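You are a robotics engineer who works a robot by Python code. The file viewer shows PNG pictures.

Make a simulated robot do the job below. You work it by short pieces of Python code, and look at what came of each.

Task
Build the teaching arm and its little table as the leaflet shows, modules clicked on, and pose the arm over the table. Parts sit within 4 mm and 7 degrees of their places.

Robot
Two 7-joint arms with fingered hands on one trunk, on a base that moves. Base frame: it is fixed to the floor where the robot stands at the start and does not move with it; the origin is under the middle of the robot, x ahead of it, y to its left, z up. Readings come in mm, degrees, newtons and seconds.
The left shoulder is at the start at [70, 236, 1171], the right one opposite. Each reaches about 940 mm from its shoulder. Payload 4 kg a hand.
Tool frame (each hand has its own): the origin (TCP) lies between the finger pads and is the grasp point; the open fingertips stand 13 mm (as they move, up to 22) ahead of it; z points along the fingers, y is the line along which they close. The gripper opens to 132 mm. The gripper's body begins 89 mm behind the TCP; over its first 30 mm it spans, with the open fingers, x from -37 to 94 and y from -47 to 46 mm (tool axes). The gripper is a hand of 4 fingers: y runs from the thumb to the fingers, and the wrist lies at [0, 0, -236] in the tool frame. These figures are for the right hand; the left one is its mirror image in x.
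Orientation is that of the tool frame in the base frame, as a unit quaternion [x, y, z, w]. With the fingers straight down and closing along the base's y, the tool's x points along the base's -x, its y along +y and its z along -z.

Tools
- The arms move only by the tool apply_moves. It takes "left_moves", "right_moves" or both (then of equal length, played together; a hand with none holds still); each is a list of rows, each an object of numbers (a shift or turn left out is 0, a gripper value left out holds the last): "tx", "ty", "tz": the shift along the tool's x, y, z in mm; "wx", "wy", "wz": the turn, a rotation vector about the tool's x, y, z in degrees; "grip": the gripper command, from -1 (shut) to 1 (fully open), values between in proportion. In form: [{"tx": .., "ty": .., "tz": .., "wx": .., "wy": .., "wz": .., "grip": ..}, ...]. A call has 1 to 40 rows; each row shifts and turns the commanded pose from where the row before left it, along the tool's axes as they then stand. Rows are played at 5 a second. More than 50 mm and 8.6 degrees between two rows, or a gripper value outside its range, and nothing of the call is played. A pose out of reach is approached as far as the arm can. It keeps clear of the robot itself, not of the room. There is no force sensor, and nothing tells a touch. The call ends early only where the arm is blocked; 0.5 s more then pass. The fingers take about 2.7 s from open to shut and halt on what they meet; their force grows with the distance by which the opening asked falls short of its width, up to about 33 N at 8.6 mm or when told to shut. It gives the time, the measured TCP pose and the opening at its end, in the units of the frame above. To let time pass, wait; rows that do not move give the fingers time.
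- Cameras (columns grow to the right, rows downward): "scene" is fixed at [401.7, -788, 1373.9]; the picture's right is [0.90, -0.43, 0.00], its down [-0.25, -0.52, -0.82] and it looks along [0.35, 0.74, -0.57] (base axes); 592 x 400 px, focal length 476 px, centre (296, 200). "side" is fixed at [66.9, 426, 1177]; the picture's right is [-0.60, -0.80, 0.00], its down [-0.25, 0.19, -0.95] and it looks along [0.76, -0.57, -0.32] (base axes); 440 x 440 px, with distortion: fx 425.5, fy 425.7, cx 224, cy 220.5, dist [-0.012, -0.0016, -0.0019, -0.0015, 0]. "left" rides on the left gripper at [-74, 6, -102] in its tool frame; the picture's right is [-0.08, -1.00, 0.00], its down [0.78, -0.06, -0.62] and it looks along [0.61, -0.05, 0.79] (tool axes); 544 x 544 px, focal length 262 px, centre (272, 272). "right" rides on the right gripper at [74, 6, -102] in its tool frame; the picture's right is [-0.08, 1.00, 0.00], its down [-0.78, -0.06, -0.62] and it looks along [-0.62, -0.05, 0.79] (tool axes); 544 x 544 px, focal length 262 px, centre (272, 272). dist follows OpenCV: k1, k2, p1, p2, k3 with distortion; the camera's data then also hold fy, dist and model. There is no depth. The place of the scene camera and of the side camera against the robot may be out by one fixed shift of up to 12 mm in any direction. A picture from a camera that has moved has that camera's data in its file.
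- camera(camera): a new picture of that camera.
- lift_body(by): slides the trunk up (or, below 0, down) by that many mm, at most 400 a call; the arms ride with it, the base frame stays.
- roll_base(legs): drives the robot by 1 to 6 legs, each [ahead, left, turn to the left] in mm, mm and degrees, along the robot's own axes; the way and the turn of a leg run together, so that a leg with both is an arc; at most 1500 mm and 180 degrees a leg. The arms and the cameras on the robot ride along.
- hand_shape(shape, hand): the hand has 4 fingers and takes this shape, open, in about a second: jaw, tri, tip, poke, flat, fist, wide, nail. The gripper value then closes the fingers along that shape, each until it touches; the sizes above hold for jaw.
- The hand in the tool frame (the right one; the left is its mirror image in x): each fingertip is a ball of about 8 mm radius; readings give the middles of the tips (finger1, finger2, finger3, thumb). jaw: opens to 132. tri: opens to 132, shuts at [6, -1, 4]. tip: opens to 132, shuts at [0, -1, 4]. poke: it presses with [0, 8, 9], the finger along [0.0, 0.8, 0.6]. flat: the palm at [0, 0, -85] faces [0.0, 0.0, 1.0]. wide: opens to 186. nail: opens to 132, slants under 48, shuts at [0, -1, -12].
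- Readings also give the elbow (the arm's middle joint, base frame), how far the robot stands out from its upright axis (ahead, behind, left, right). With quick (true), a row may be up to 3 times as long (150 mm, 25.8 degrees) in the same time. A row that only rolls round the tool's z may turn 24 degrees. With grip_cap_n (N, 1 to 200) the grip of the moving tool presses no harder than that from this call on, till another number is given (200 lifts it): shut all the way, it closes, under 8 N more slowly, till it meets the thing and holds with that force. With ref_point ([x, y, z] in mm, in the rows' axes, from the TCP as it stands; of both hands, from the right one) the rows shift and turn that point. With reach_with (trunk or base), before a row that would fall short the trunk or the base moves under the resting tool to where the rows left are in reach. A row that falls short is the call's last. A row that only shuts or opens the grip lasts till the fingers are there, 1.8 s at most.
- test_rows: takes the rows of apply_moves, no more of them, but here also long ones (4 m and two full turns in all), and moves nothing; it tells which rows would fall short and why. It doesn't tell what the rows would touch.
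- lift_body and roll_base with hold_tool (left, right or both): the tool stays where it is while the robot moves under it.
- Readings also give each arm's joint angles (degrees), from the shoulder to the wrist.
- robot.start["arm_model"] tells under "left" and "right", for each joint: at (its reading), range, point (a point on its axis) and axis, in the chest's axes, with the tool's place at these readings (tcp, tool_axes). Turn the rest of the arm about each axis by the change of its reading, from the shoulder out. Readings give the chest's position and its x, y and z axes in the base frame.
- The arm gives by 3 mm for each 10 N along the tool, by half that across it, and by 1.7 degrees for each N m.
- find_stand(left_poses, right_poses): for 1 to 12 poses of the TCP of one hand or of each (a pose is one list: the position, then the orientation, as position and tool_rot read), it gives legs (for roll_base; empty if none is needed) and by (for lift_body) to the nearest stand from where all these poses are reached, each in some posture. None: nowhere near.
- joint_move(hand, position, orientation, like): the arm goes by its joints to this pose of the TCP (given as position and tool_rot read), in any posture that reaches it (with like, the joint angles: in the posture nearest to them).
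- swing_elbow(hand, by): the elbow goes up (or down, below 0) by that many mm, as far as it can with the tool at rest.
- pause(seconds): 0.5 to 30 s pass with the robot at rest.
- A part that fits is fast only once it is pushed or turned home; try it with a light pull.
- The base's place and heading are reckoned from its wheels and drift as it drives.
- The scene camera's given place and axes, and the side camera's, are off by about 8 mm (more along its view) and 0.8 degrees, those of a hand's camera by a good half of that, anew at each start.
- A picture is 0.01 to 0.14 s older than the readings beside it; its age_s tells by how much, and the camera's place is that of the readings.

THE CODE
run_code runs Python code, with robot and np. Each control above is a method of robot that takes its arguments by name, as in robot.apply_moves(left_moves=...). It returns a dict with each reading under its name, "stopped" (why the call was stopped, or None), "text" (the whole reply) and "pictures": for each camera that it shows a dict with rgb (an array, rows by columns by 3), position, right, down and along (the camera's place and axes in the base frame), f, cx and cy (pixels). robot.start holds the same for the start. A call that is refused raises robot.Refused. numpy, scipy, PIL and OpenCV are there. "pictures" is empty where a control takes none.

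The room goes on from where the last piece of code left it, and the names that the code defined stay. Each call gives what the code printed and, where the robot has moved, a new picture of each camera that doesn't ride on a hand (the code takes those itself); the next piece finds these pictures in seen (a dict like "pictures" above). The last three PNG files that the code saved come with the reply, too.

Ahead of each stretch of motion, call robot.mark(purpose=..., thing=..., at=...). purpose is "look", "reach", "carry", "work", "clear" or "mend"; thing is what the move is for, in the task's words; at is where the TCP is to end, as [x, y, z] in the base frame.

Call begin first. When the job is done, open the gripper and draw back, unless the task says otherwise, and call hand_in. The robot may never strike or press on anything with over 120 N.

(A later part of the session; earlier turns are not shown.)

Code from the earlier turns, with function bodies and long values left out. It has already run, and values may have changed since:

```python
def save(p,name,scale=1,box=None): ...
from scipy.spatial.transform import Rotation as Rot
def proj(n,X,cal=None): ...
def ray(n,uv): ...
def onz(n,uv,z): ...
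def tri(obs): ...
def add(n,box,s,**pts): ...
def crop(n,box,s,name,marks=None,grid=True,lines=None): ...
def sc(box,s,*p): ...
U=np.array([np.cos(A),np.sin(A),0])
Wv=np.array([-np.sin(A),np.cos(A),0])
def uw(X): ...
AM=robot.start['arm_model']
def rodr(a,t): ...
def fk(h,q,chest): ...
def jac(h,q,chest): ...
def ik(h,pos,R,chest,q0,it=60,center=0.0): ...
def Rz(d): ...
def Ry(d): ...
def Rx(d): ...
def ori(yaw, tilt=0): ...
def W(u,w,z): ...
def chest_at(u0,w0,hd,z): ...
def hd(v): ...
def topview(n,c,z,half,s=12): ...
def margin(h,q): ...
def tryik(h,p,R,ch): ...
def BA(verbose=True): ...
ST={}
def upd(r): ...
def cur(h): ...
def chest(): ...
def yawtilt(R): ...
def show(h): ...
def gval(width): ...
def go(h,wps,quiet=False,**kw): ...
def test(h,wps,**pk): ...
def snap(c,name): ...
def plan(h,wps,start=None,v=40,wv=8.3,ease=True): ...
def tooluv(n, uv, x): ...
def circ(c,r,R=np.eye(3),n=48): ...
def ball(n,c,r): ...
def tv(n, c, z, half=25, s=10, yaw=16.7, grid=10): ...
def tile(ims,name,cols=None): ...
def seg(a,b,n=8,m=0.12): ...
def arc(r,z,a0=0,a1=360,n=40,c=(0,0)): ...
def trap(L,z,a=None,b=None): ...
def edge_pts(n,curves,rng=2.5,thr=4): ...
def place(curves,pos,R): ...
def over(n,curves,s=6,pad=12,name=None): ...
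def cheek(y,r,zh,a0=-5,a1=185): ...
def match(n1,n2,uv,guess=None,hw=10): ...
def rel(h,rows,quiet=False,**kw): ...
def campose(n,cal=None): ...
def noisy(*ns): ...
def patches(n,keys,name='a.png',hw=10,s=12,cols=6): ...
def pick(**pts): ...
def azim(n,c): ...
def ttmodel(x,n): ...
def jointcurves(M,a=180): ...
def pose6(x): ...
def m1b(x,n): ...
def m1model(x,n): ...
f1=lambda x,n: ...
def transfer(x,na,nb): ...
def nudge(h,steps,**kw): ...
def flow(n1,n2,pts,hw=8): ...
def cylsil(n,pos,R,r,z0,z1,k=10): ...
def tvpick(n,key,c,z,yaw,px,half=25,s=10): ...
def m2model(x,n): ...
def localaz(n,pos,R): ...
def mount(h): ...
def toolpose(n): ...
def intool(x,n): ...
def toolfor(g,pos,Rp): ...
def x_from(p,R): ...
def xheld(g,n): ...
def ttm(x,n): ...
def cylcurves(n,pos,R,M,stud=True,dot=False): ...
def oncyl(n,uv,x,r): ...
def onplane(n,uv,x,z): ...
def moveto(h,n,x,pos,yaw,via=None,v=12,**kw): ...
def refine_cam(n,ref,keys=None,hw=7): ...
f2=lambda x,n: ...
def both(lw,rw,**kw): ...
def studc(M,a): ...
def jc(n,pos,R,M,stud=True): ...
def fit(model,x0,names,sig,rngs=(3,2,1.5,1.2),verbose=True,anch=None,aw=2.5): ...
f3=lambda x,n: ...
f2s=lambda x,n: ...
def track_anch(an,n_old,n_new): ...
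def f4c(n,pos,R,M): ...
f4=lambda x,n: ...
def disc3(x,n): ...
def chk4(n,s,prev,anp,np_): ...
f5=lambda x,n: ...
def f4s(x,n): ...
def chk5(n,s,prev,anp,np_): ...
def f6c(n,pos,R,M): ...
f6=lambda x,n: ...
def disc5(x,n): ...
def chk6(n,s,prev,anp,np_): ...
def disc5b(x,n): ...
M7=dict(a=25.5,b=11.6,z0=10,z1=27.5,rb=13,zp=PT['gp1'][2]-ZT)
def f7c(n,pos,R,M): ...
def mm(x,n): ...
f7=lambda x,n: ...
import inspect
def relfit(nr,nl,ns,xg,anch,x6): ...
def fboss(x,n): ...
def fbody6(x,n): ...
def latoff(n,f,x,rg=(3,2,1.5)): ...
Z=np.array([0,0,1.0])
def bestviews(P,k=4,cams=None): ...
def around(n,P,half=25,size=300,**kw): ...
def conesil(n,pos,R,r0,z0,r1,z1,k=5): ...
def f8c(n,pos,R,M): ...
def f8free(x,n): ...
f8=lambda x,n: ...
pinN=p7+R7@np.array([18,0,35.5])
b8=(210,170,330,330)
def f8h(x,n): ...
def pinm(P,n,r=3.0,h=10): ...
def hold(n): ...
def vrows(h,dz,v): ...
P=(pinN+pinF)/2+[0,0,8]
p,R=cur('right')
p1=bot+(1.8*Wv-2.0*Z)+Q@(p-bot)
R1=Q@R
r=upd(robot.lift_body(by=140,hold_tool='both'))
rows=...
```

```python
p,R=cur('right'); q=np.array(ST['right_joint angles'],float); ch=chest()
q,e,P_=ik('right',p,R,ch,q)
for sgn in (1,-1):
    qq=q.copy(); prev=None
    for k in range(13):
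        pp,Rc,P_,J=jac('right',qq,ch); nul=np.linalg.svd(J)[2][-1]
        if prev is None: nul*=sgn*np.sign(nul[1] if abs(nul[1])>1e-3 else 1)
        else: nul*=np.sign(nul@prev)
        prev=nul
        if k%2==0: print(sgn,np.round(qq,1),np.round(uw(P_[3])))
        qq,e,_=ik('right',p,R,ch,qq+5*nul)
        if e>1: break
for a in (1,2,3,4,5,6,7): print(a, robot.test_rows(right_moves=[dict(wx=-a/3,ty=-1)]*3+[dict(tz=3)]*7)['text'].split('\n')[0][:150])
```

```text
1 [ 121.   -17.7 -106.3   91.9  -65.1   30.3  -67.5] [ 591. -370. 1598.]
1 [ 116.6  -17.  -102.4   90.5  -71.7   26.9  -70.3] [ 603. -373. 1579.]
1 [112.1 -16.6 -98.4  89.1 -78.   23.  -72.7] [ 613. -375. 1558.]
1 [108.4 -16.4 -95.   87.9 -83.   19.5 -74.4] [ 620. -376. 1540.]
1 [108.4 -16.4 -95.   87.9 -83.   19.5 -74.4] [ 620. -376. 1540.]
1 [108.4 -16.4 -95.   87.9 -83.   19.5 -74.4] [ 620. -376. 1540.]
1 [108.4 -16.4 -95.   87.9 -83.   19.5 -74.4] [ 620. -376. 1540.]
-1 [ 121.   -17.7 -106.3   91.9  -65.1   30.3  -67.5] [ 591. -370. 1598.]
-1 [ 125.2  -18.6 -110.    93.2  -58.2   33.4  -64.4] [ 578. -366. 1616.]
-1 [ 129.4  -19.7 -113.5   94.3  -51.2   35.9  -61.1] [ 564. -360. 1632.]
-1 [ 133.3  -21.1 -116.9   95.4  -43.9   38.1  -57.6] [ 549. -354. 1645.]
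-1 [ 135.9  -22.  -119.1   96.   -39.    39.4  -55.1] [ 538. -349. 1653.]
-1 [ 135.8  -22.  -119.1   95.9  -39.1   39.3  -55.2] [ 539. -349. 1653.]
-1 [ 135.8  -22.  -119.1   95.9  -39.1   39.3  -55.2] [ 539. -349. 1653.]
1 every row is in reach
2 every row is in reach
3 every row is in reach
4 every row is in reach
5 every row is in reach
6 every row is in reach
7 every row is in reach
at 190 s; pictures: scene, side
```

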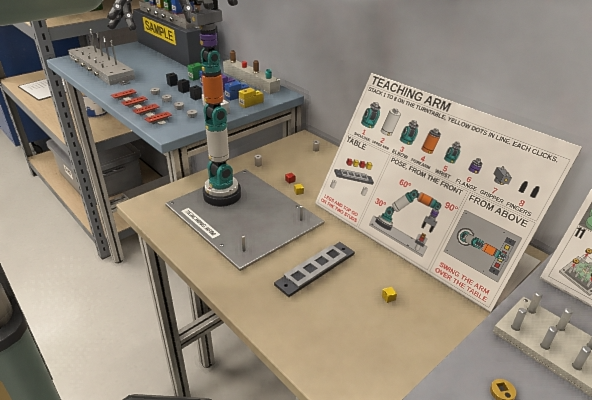

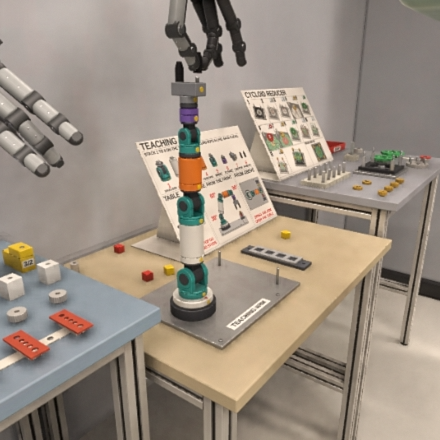

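```python
p,R=cur('right'); p0=p.copy()
Q=Rot.from_rotvec(np.radians(-4.5)*U).as_matrix(); bot=p+R@np.array([2.2,0.5,17.3])
p1=bot+(-1.5*U+2.7*Wv-2.0*Z)+Q@(p-bot); R1=Q@R
rows=plan('right',[(p1,R1,None,1.6)],ease=False)[0]+hold(1)
r=upd(robot.apply_moves(right_moves=rows)); show('right'); print('moved',uw(cur('right')[0]-p0),uw(p1-p0))
snap('right','right57'); snap('left','left64'); snap('side','side75')
xa=fit(f8h,np.r_[W(607.5,-107.2,1174),0,1,0],['right57'],[1.5,1.5,.3,.01,6,3],rngs=(5,4,3,2,1.5,1.2)); print(uw(xa[:3]), intool(xa,'right57')[0])
pn=W(607.5,-107.2,1171.2)
tile([over(n,f8h(xa,n)+pinm(pn,n,2.8,8.8),10,pad=14) for n in ['right57','left64','side75']],'a.png')
tile([crop('right57',b8,5,None),around('left64',pinN+[0,0,5],25,600),around('side75',pinN+[0,0,5],25,600)],'b.png')
```

```text
right t 192.3 stopped None uw [ 605.1 -102.6 1191.3] yaw/tilt/roll [-163.7, 0.82, 7.41] w 10.7 
  q [113.5, -21.9, -99.9, 83.5, -80.9, 26.5, -74.8] elbow [ 595.6 -349.2 1561.8] chest z 1440.1 
  tips [[23.6, 77.3, 3.7], [-0.1, 12.2, 4.1], [-22.7, 78.4, 5.0], [0.1, -10.9, 2.2]]
moved [-2.3  5.3 -2.2] [-1.5  4.1 -2.2]
fit [609.93, 72.56, 1174.21, -0.0, 1.59, -1.26] sd [0.21, 0.12, 0.4, 0.01, 0.37, 0.49] rms 0.35 anch []
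[ 605.1 -105.8 1174.2] [ 1.8  0.3 17.9]
at 192 s; pictures: scene, side, a.png, b.png
```

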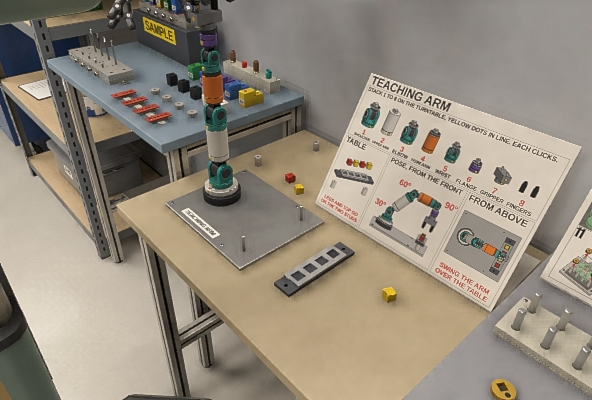

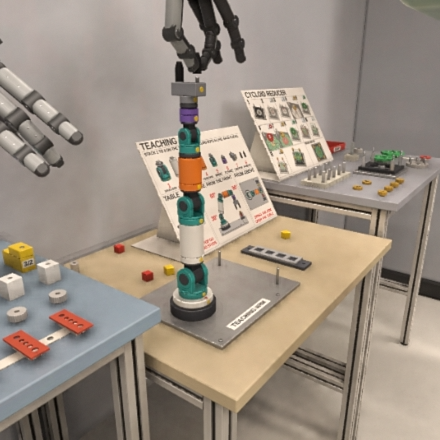

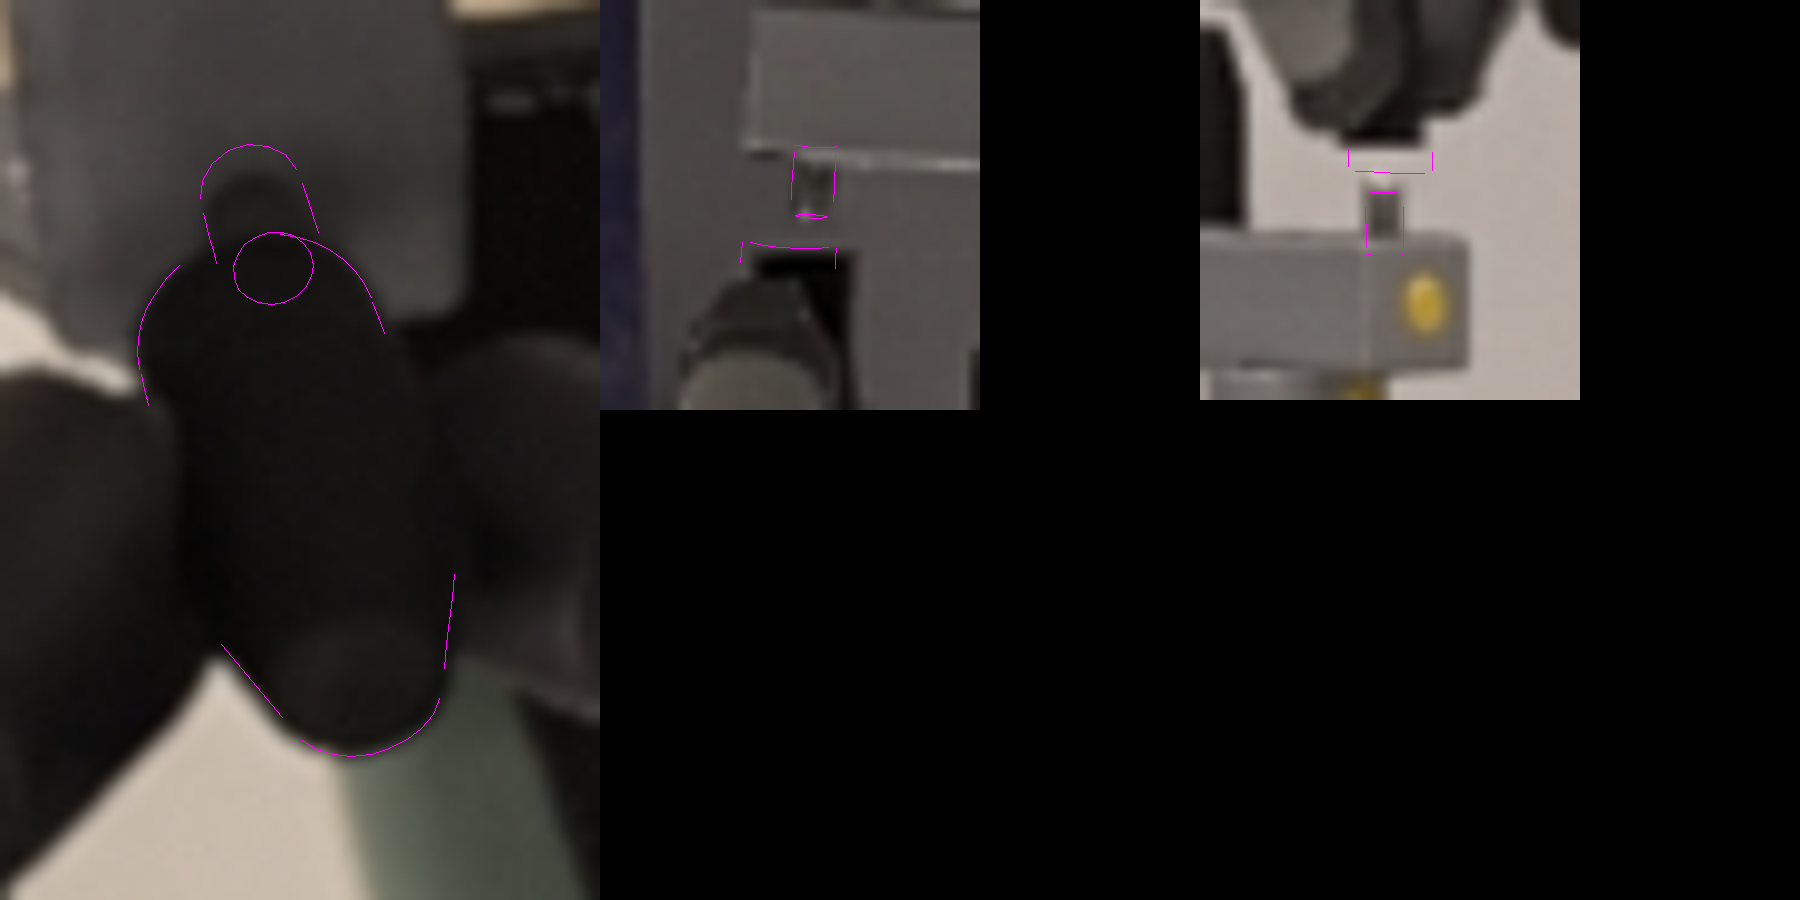

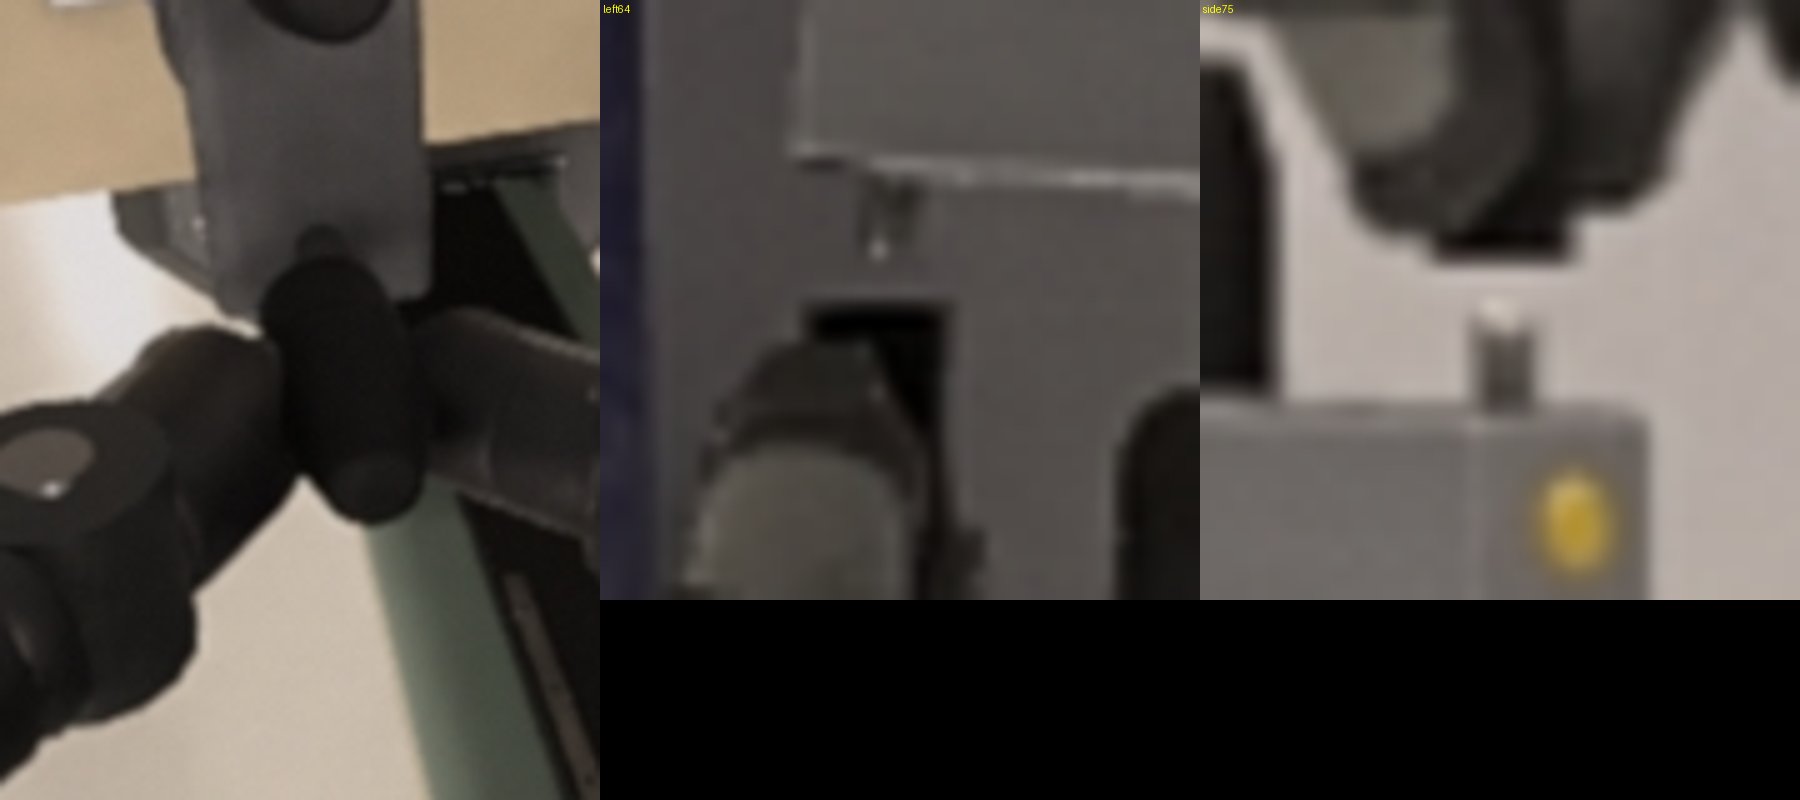

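```python
p,R=cur('right'); p0=p.copy()
rows=plan('right',[(p+0.6*U-1.1*Wv-2.6*Z,None,None,1.6)],ease=False)[0]+hold(1)
r=upd(robot.apply_moves(right_moves=rows)); show('right'); print('moved',uw(cur('right')[0]-p0))
snap('right','right58'); snap('left','left65'); snap('side','side76')
tile([crop('right58',b8,5,None),around('left65',pinN+[0,0,5],25,600),around('side76',pinN+[0,0,5],25,600)],'b.png')
```

```text
right t 193.0 stopped None uw [ 605.7 -104.6 1188.2] yaw/tilt/roll [-163.69, 0.94, 7.39] w 10.7 
  q [113.1, -21.7, -100.2, 83.9, -80.6, 26.1, -74.7] elbow [ 598.2 -350.5 1556.2] chest z 1440.1 
  tips [[23.6, 77.3, 3.7], [-0.1, 12.2, 4.1], [-22.7, 78.4, 5.0], [0.1, -10.9, 2.2]]
moved [ 0.6 -1.9 -3.1]
at 193 s; pictures: scene, side, b.png
```

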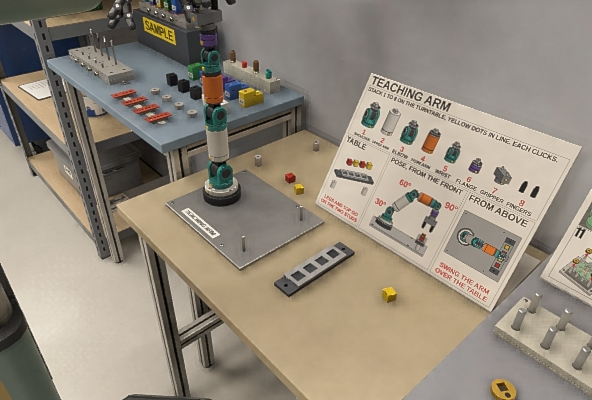

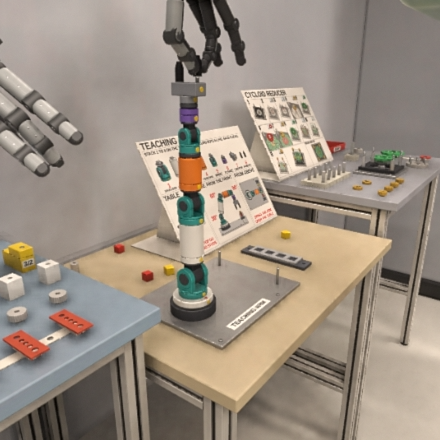

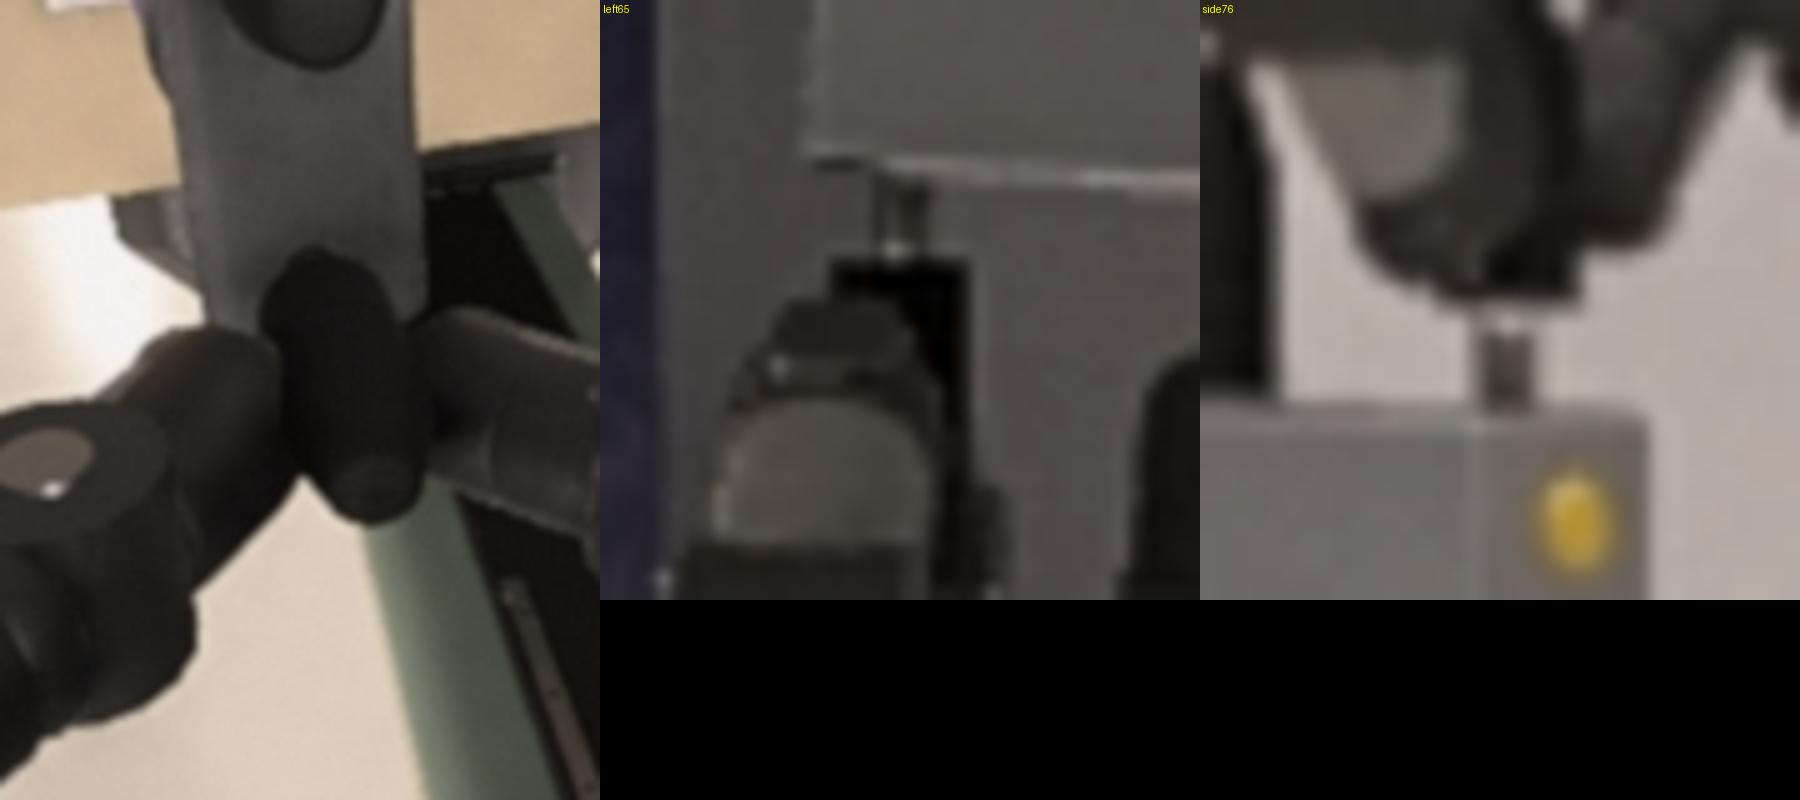

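```python
p0=cur('right')[0].copy()
r=upd(robot.apply_moves(right_moves=vrows('right',-8.4,2.2)+hold(1))); show('right'); print('moved',uw(cur('right')[0]-p0))
snap('right','right59'); snap('left','left66'); snap('side','side77')
tile([crop('right59',b8,5,None),around('left66',pinN+[0,0,5],25,600),around('side77',pinN+[0,0,5],25,600)],'b.png')
xa=fit(f8h,np.r_[W(606,-107.2,1165.5),0,1,0],['right59'],[1.5,1.5,.3,.01,6,3],rngs=(5,4,3,2,1.5,1.2)); print(uw(xa[:3]), intool(xa,'right59')[0])
```

```text
right t 194.2 stopped None uw [ 605.  -104.8 1181.5] yaw/tilt/roll [-163.7, 0.82, 7.41] w 10.7 
  q [112.3, -21.7, -100.7, 84.2, -80.1, 25.3, -74.3] elbow [ 599.8 -353.4 1550.3] chest z 1440.1 
  tips [[23.6, 77.3, 3.7], [-0.1, 12.2, 4.1], [-22.7, 78.4, 5.0], [0.1, -10.9, 2.2]]
moved [-0.7 -0.2 -6.7]
fit [612.31, 70.86, 1165.63, 0.0, 1.08, -0.29] sd [0.19, 0.11, 0.34, 0.01, 0.34, 0.44] rms 0.29 anch []
[ 606.8 -108.1 1165.6] [ 2.7  0.4 16.1]
at 194 s; pictures: scene, side, b.png
```

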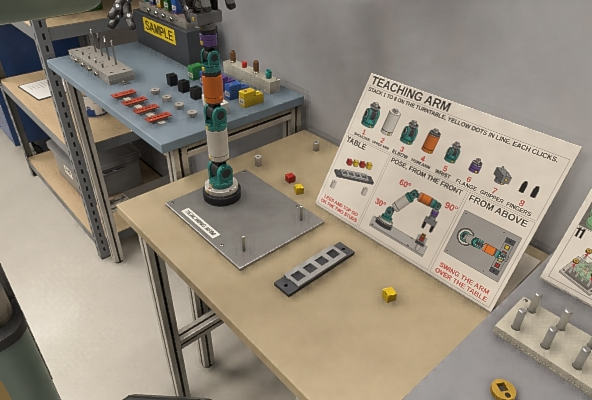

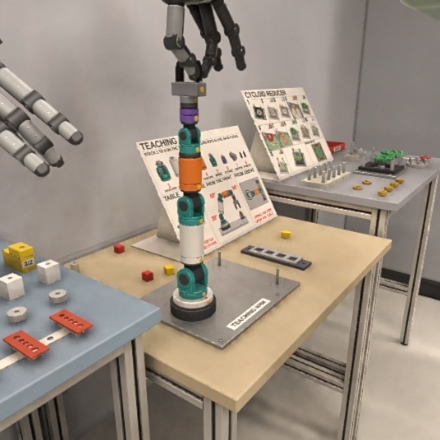

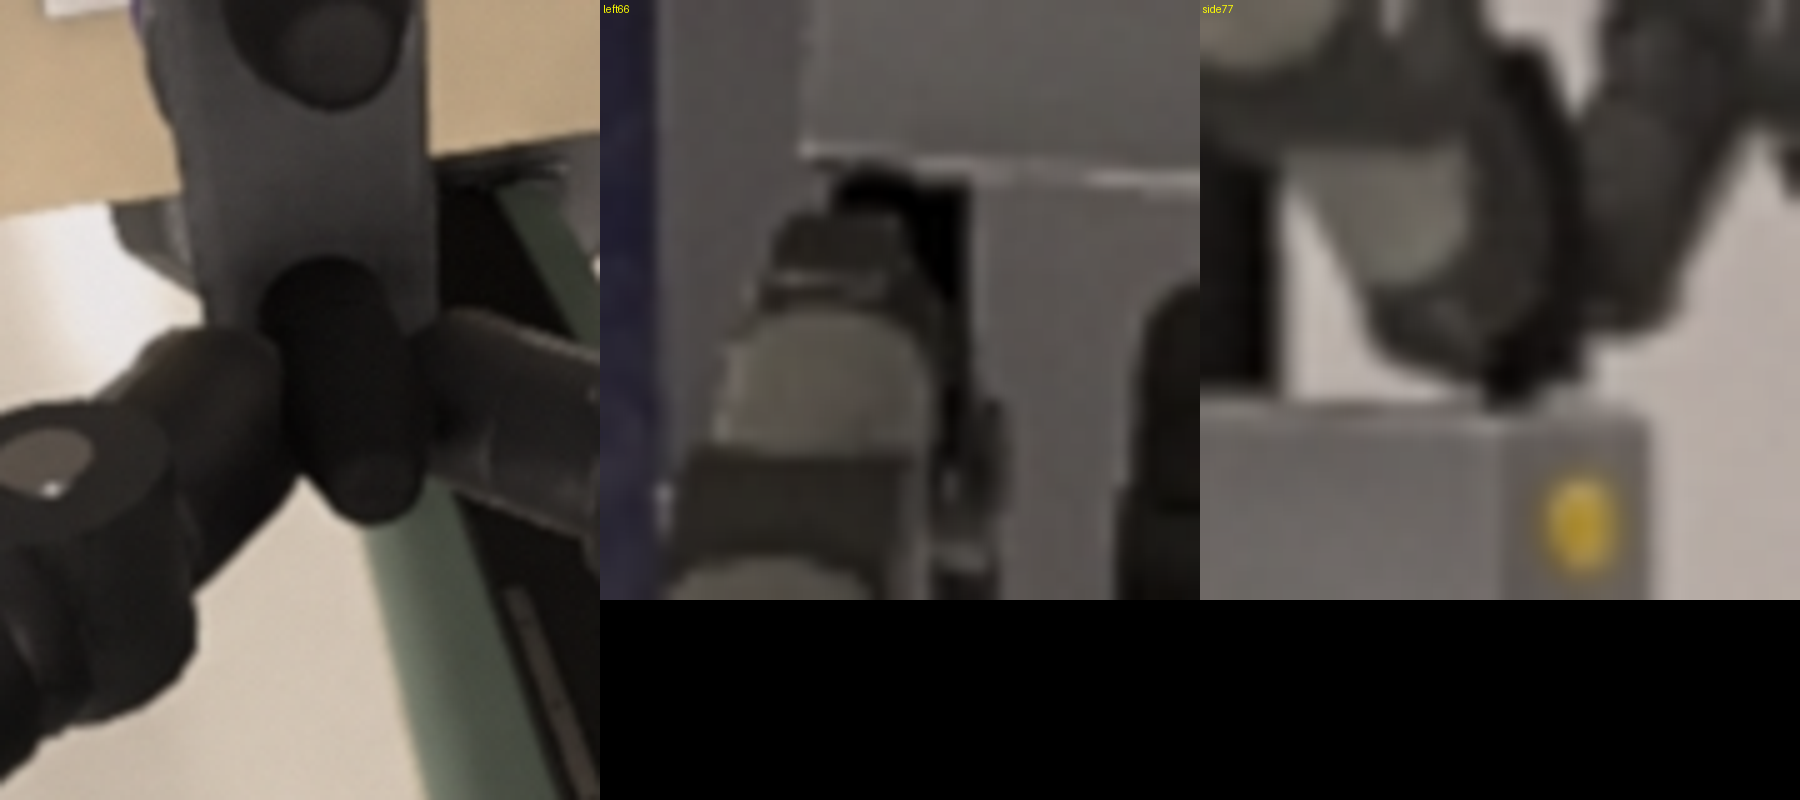

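```python
rows=[dict(grip=gval(21))]+plan('right',[(W(605.9,-108.4,1183.0),ori(196.5,0)@Rot.from_rotvec(np.radians([-1.5,0,0])).as_matrix(),None,2)],ease=False)[0]+hold(1)
r=upd(robot.apply_moves(right_moves=rows)); show('right')
snap('right','right60'); snap('left','left67'); snap('side','side78')
xa=fit(f8,np.r_[W(606,-108,1163.3),0,0,0],['right60'],[1.5,1.5,.1,.01,1,1],rngs=(5,4,3,2,1.5,1.2)); print(uw(xa[:3]), intool(xa,'right60')[0])
tile([crop('right60',b8,5,None,lines=f8(xa,'right60')),around('left67',pinN+[0,0,5],25,600),around('side78',pinN+[0,0,5],25,600)],'b.png')
```

```text
right t 196.7 stopped None uw [ 605.7 -108.4 1182.8] yaw/tilt/roll [-163.32, -0.03, 1.39] w 20.0 
  q [114.6, -15.8, -101.8, 93.2, -71.0, 22.9, -69.0] elbow [ 609.7 -383.7 1571.4] chest z 1438.8 
  tips [[23.0, 100.3, -9.7], [0.4, 18.5, 5.6], [-22.7, 101.7, -12.6], [0.1, -19.4, 4.1]]
fit [613.02, 71.27, 1163.33, 0.0, 0.3, -2.26] sd [0.13, 0.11, 0.11, 0.01, 0.38, 0.41] rms 0.36 anch []
[ 607.6 -107.9 1163.3] [ 0.5 -0.8 18.3]
at 197 s; pictures: scene, side, b.png
```

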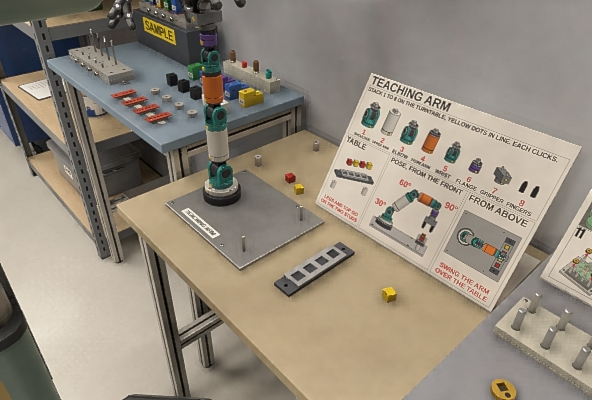

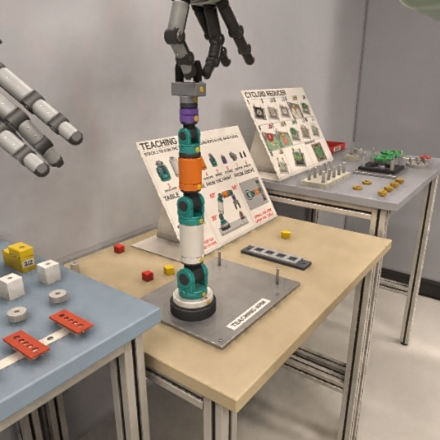

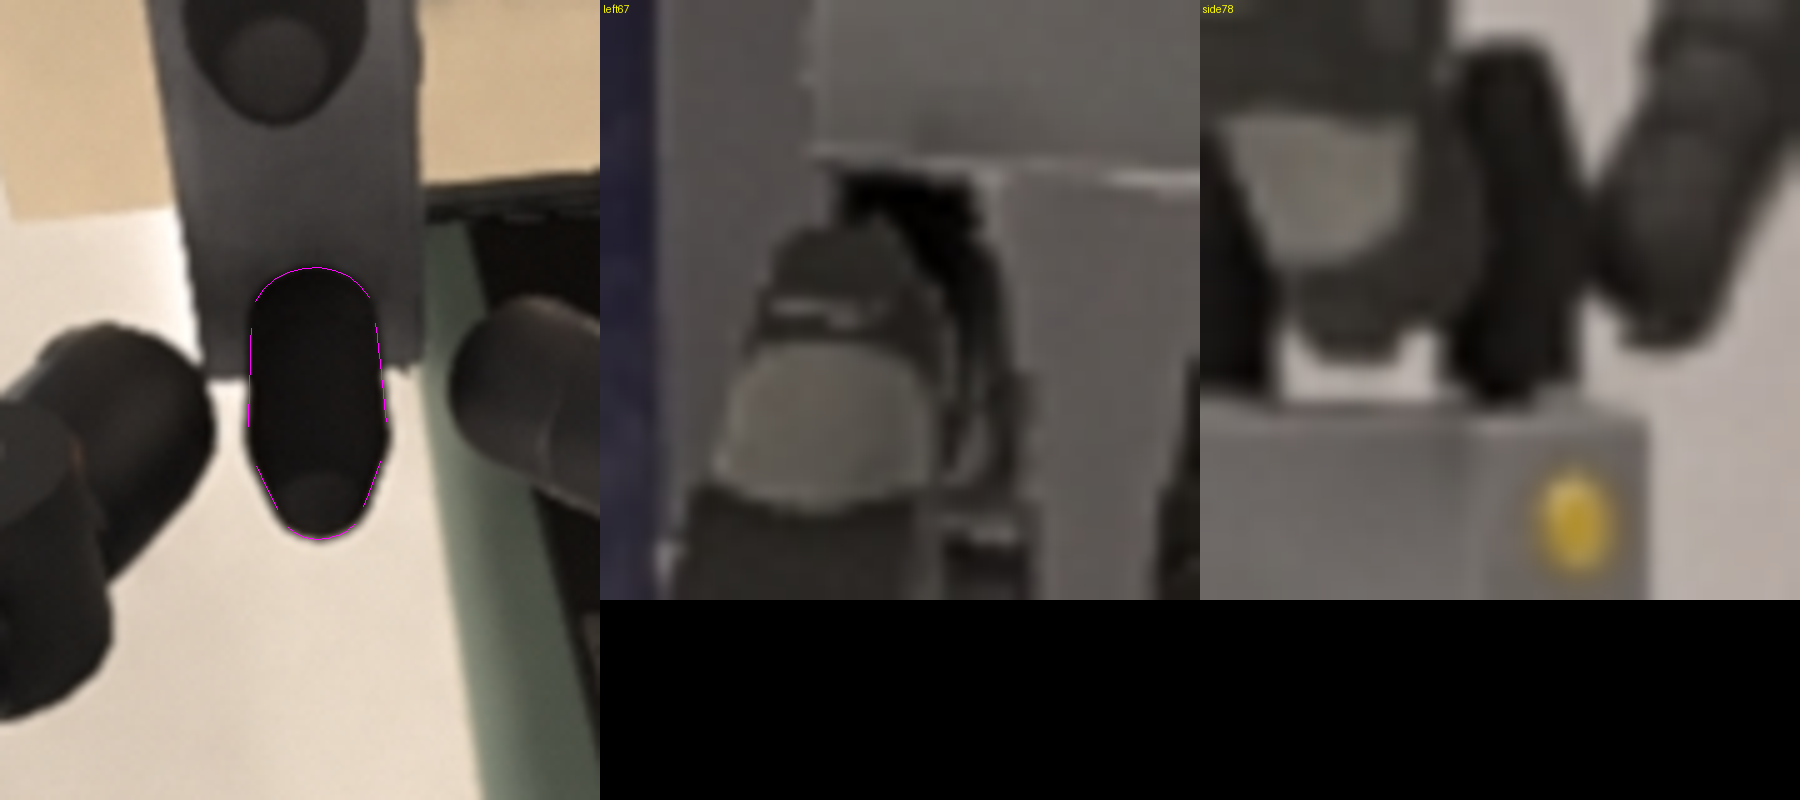

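```python
robot.mark(purpose='work',thing='first finger (press home)',at=list(W(606,-108.4,1181)))
p0=cur('right')[0].copy()
rows=[dict(vrows('right',1.3,2)[0],grip=gval(16)),dict(grip=gval(2.5))]+vrows('right',-11.2,2.3)+hold(2)
r=upd(robot.apply_moves(right_moves=rows)); show('right'); print('moved',uw(cur('right')[0]-p0))
snap('right','right61'); snap('left','left68'); snap('side','side79')
tile([crop('right61',b8,5,None),around('left68',pinN+[0,0,5],25,600),around('side79',pinN+[0,0,5],25,600)],'b.png')
```

```text
right t 198.9 stopped None uw [ 605.8 -107.3 1178.8] yaw/tilt/roll [-163.32, -0.06, 1.17] w 16.2 
  q [114.1, -16.1, -102.2, 92.9, -70.7, 22.4, -69.0] elbow [ 612.3 -382.6 1568.7] chest z 1438.9 
  tips [[23.3, 84.1, 1.8], [0.3, 9.9, 2.0], [-22.9, 78.4, 2.8], [-0.2, -12.9, 1.2]]
moved [ 0.1  1.1 -4. ]
at 199 s; pictures: scene, side, b.png
```

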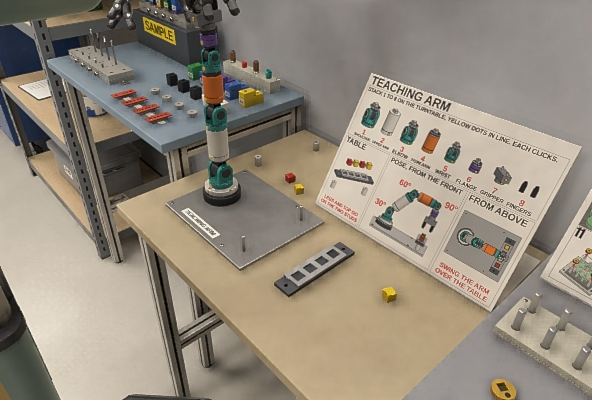

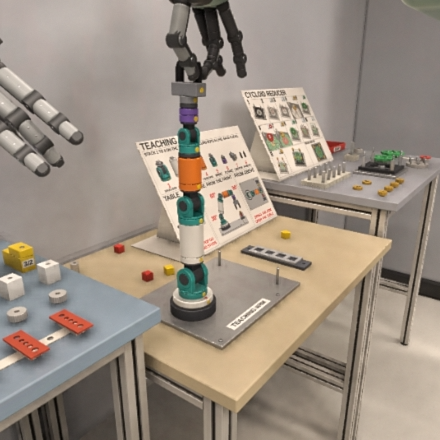

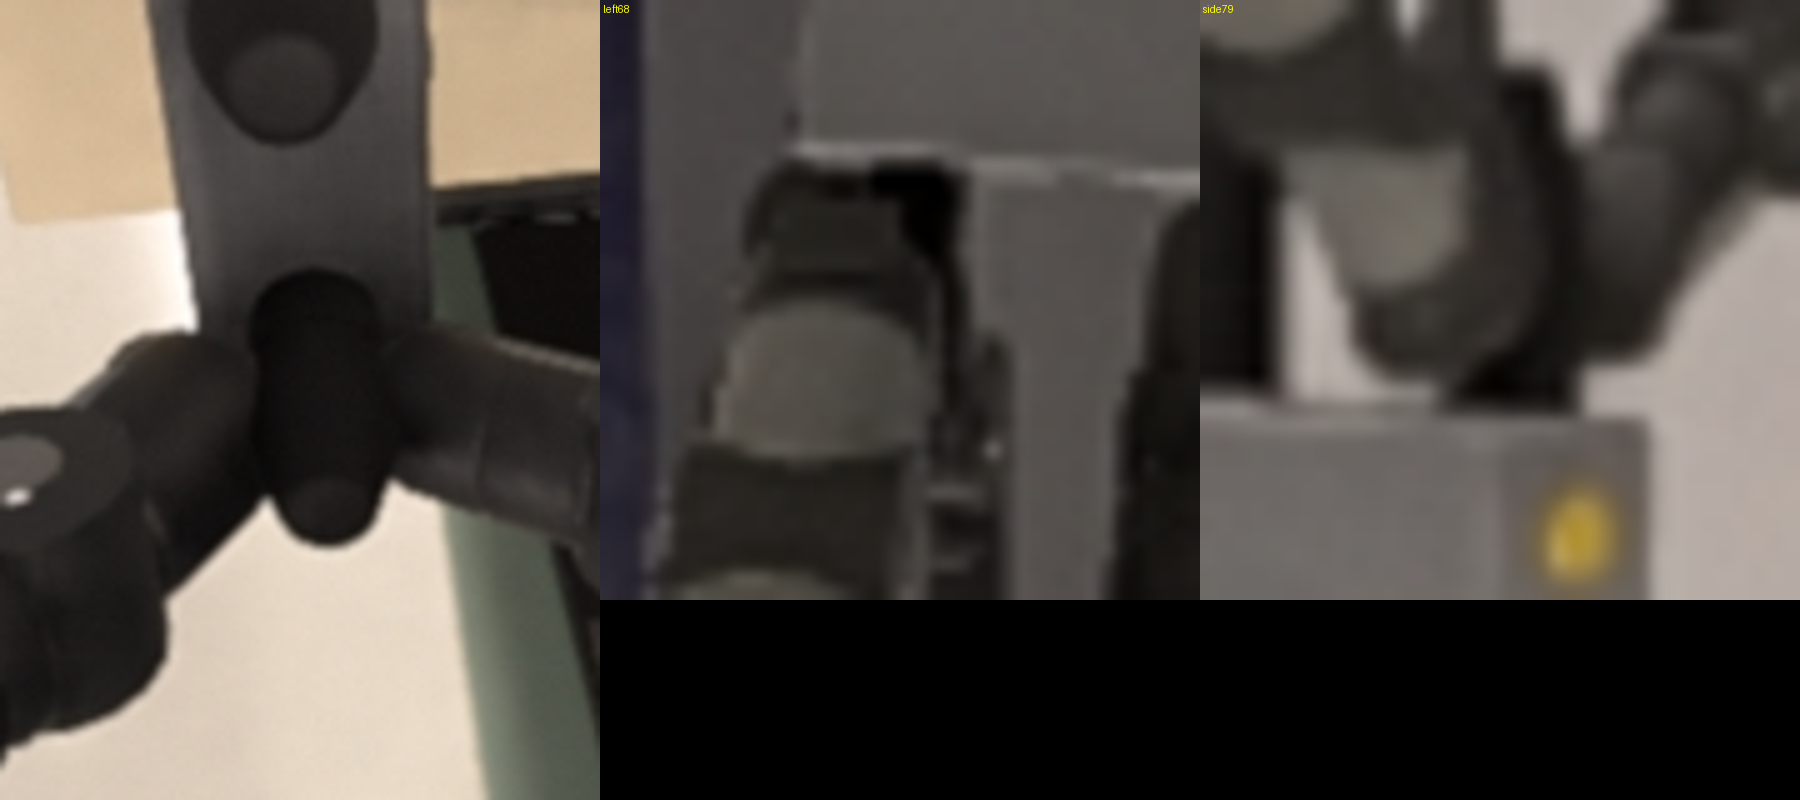

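```python
r=upd(robot.apply_moves(right_moves=vrows('right',-1.5,2)+hold(1)+vrows('right',7.6,3.8)+hold(1)))
r=upd(robot.apply_moves(right_moves=hold(2)+vrows('right',6.5,2.2)+hold(2),grip_cap_n=2)); show('right')
snap('right','right62'); snap('left','left69'); snap('side','side80')
tile([crop('right62',b8,5,None),around('left69',P,38,600),around('side80',P,38,600)],'b.png')
```

```text
right t 202.0 stopped None uw [ 606.5 -106.3 1184.1] yaw/tilt/roll [-163.2, 0.23, 1.59] w 11.9 
  q [114.7, -15.9, -101.7, 92.9, -71.3, 23.2, -69.2] elbow [ 605.9 -384.7 1571.4] chest z 1439.6 
  tips [[23.2, 92.0, -3.9], [0.5, 13.1, 4.4], [-22.3, 91.9, -3.9], [-0.4, -15.6, 2.1]]
at 202 s; pictures: scene, side, b.png
```

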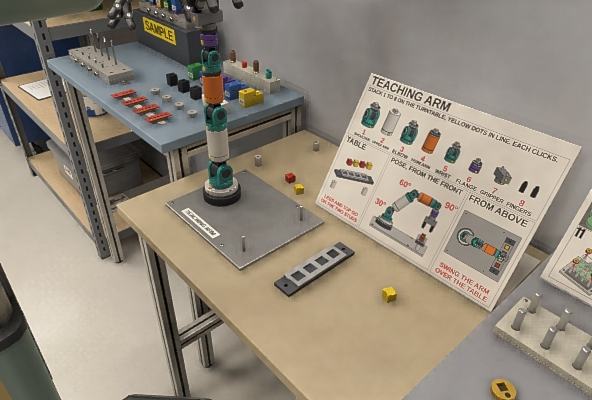

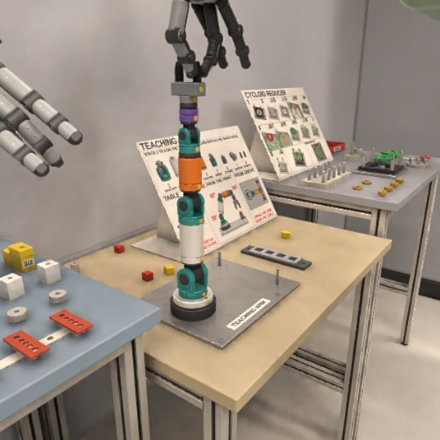

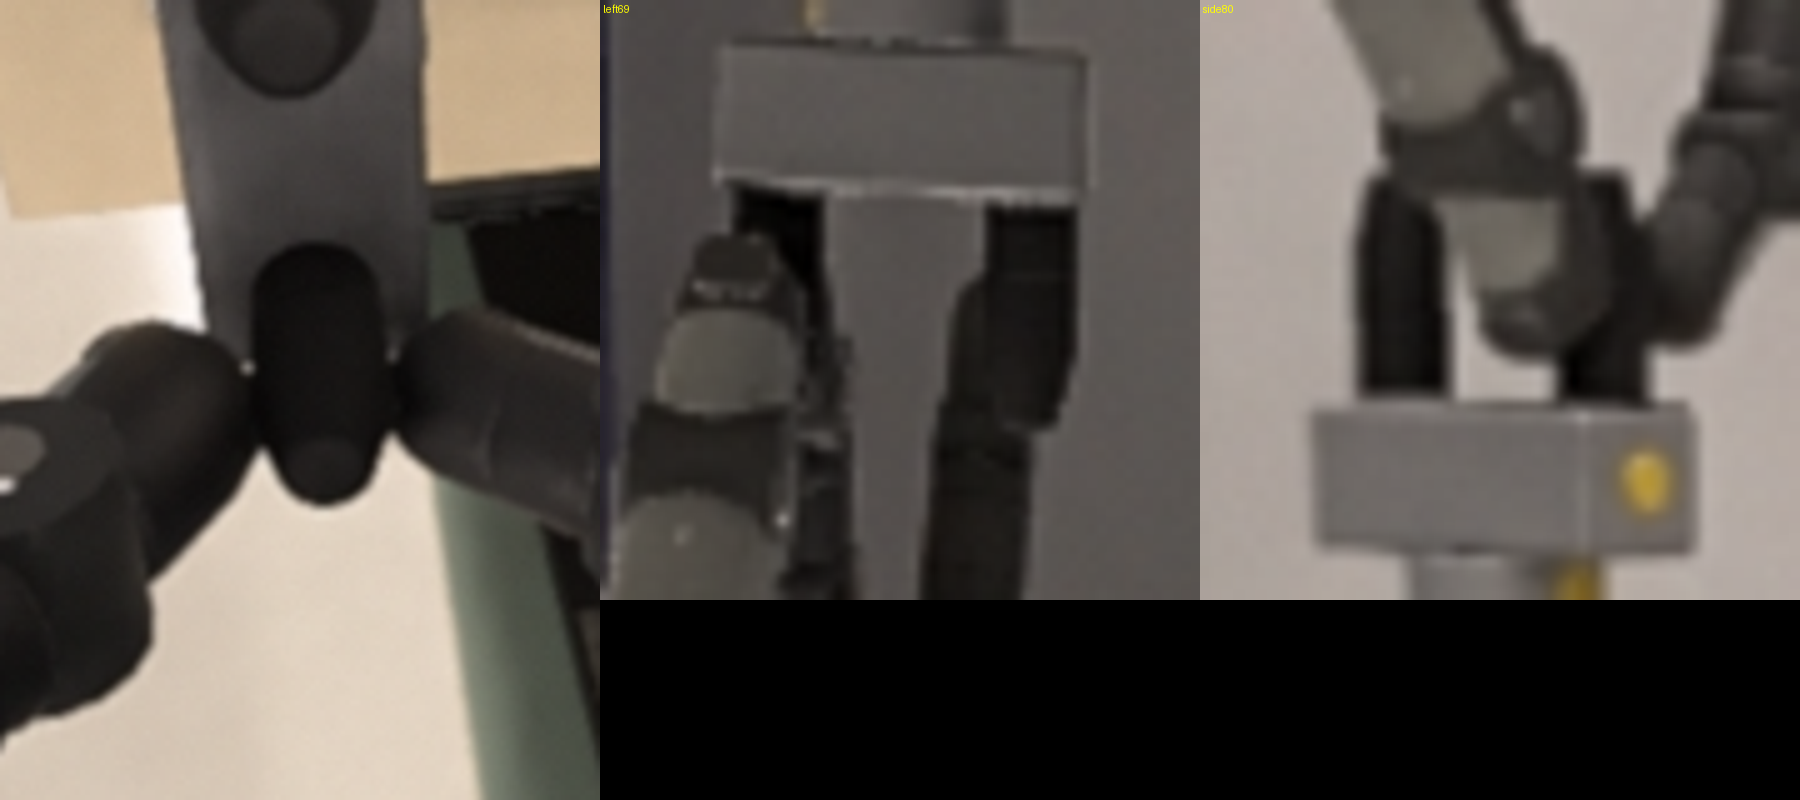

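```python
robot.mark(purpose='work',thing='stacked modules (press home, light pull)',at=list(W(624.3,-107.5,1157)))
p,R=cur('right'); Rt=ori(196.7,0)
wps=[(W(624.2,-108.0,1178),Rt,gval(40),10),(W(624.2,-108.0,1158.0),None,None,10)]
test('right',wps+[(W(624.2,-108.0,1146.0),None,None,3)])
rows=[dict(grip=gval(30))]+plan('right',wps)[0]+hold(1)
r=upd(robot.apply_moves(right_moves=rows,grip_cap_n=200)); show('right')
snap('right','right63'); snap('left','left70'); snap('side','side81')
tile([crop('right63',(190,130,350,330),3.5,None),around('left70',P,45,600),around('side81',P,45,600)],'b.png')
```

```text
9 rows: every row is in reach
right fingertips at the last pose, as now bent (base frame): [[678.0, -8.0, 1150.0], [633.0, 61.0, 1141.0], [634.0, -21.0, 1150.0], [625.0, 89.0, 1143.0]]
right t 204.6 stopped None uw [ 623.4 -110.2 1157.6] yaw/tilt/roll [-163.32, -0.1, 0.13] w 39.7 
  q [111.8, -14.9, -104.7, 92.1, -68.6, 20.1, -71.0] elbow [ 615.1 -390.5 1553.7] chest z 1439.6 
  tips [[23.5, 101.9, -12.6], [-0.3, 28.1, 4.5], [-23.0, 99.1, -9.2], [0.1, -29.7, 3.7]]
at 205 s; pictures: scene, side, b.png
```

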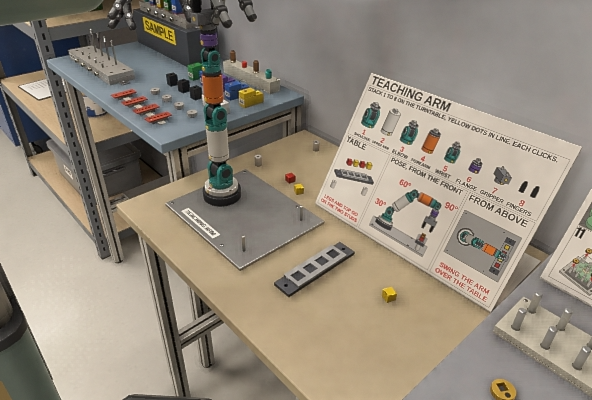

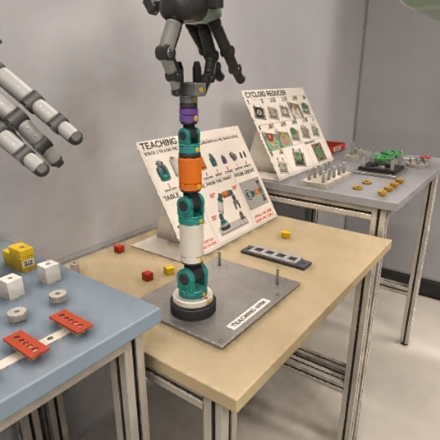

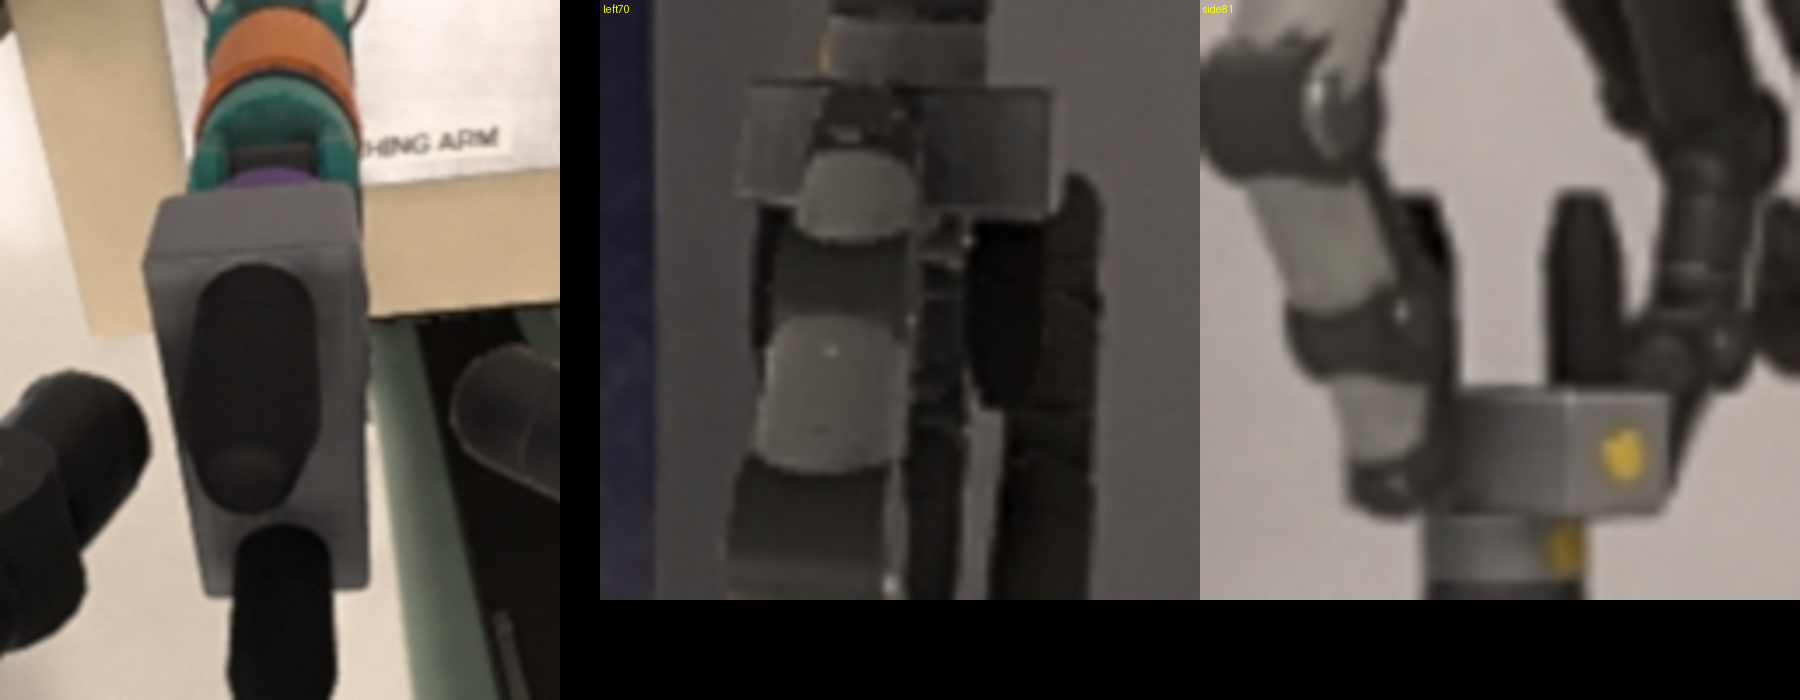

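```python
def f7b(x,n):
    pos,R=pose6(x); a,b,z0,z1=M7['a'],M7['b'],M7['z0'],M7['z1']
    return place([seg([-a,b,z1],[a,b,z1],16),seg([-a,-b,z1],[a,-b,z1],16),seg([a,b-1,z1],[a,8,z1],3),seg([-a,b,z0],[-a,-b,z0],10)],pos,R)
xa=fit(f7b,np.r_[W(624.3,-106.5,1134.5),196.7,0,0],['right63'],[2,2,.3,2,.3,.3],rngs=(6,4,3,2,1.5)); print(uw(xa[:3]))
p,R=toolpose('right63'); print(R.T@(xa[:3]+18*Z-p))
over('right63',f7b(xa,'right63'),5,name='a.png')
```

```text
fit [631.63, 76.36, 1134.36, 195.66, -0.02, -0.06] sd [0.17, 0.14, 0.23, 0.27, 0.29, 0.3] rms 0.44 anch []
[ 626.9 -108.4 1134.4]
[ 2.5 -2.7  5.5]
at 205 s; pictures: a.png
```

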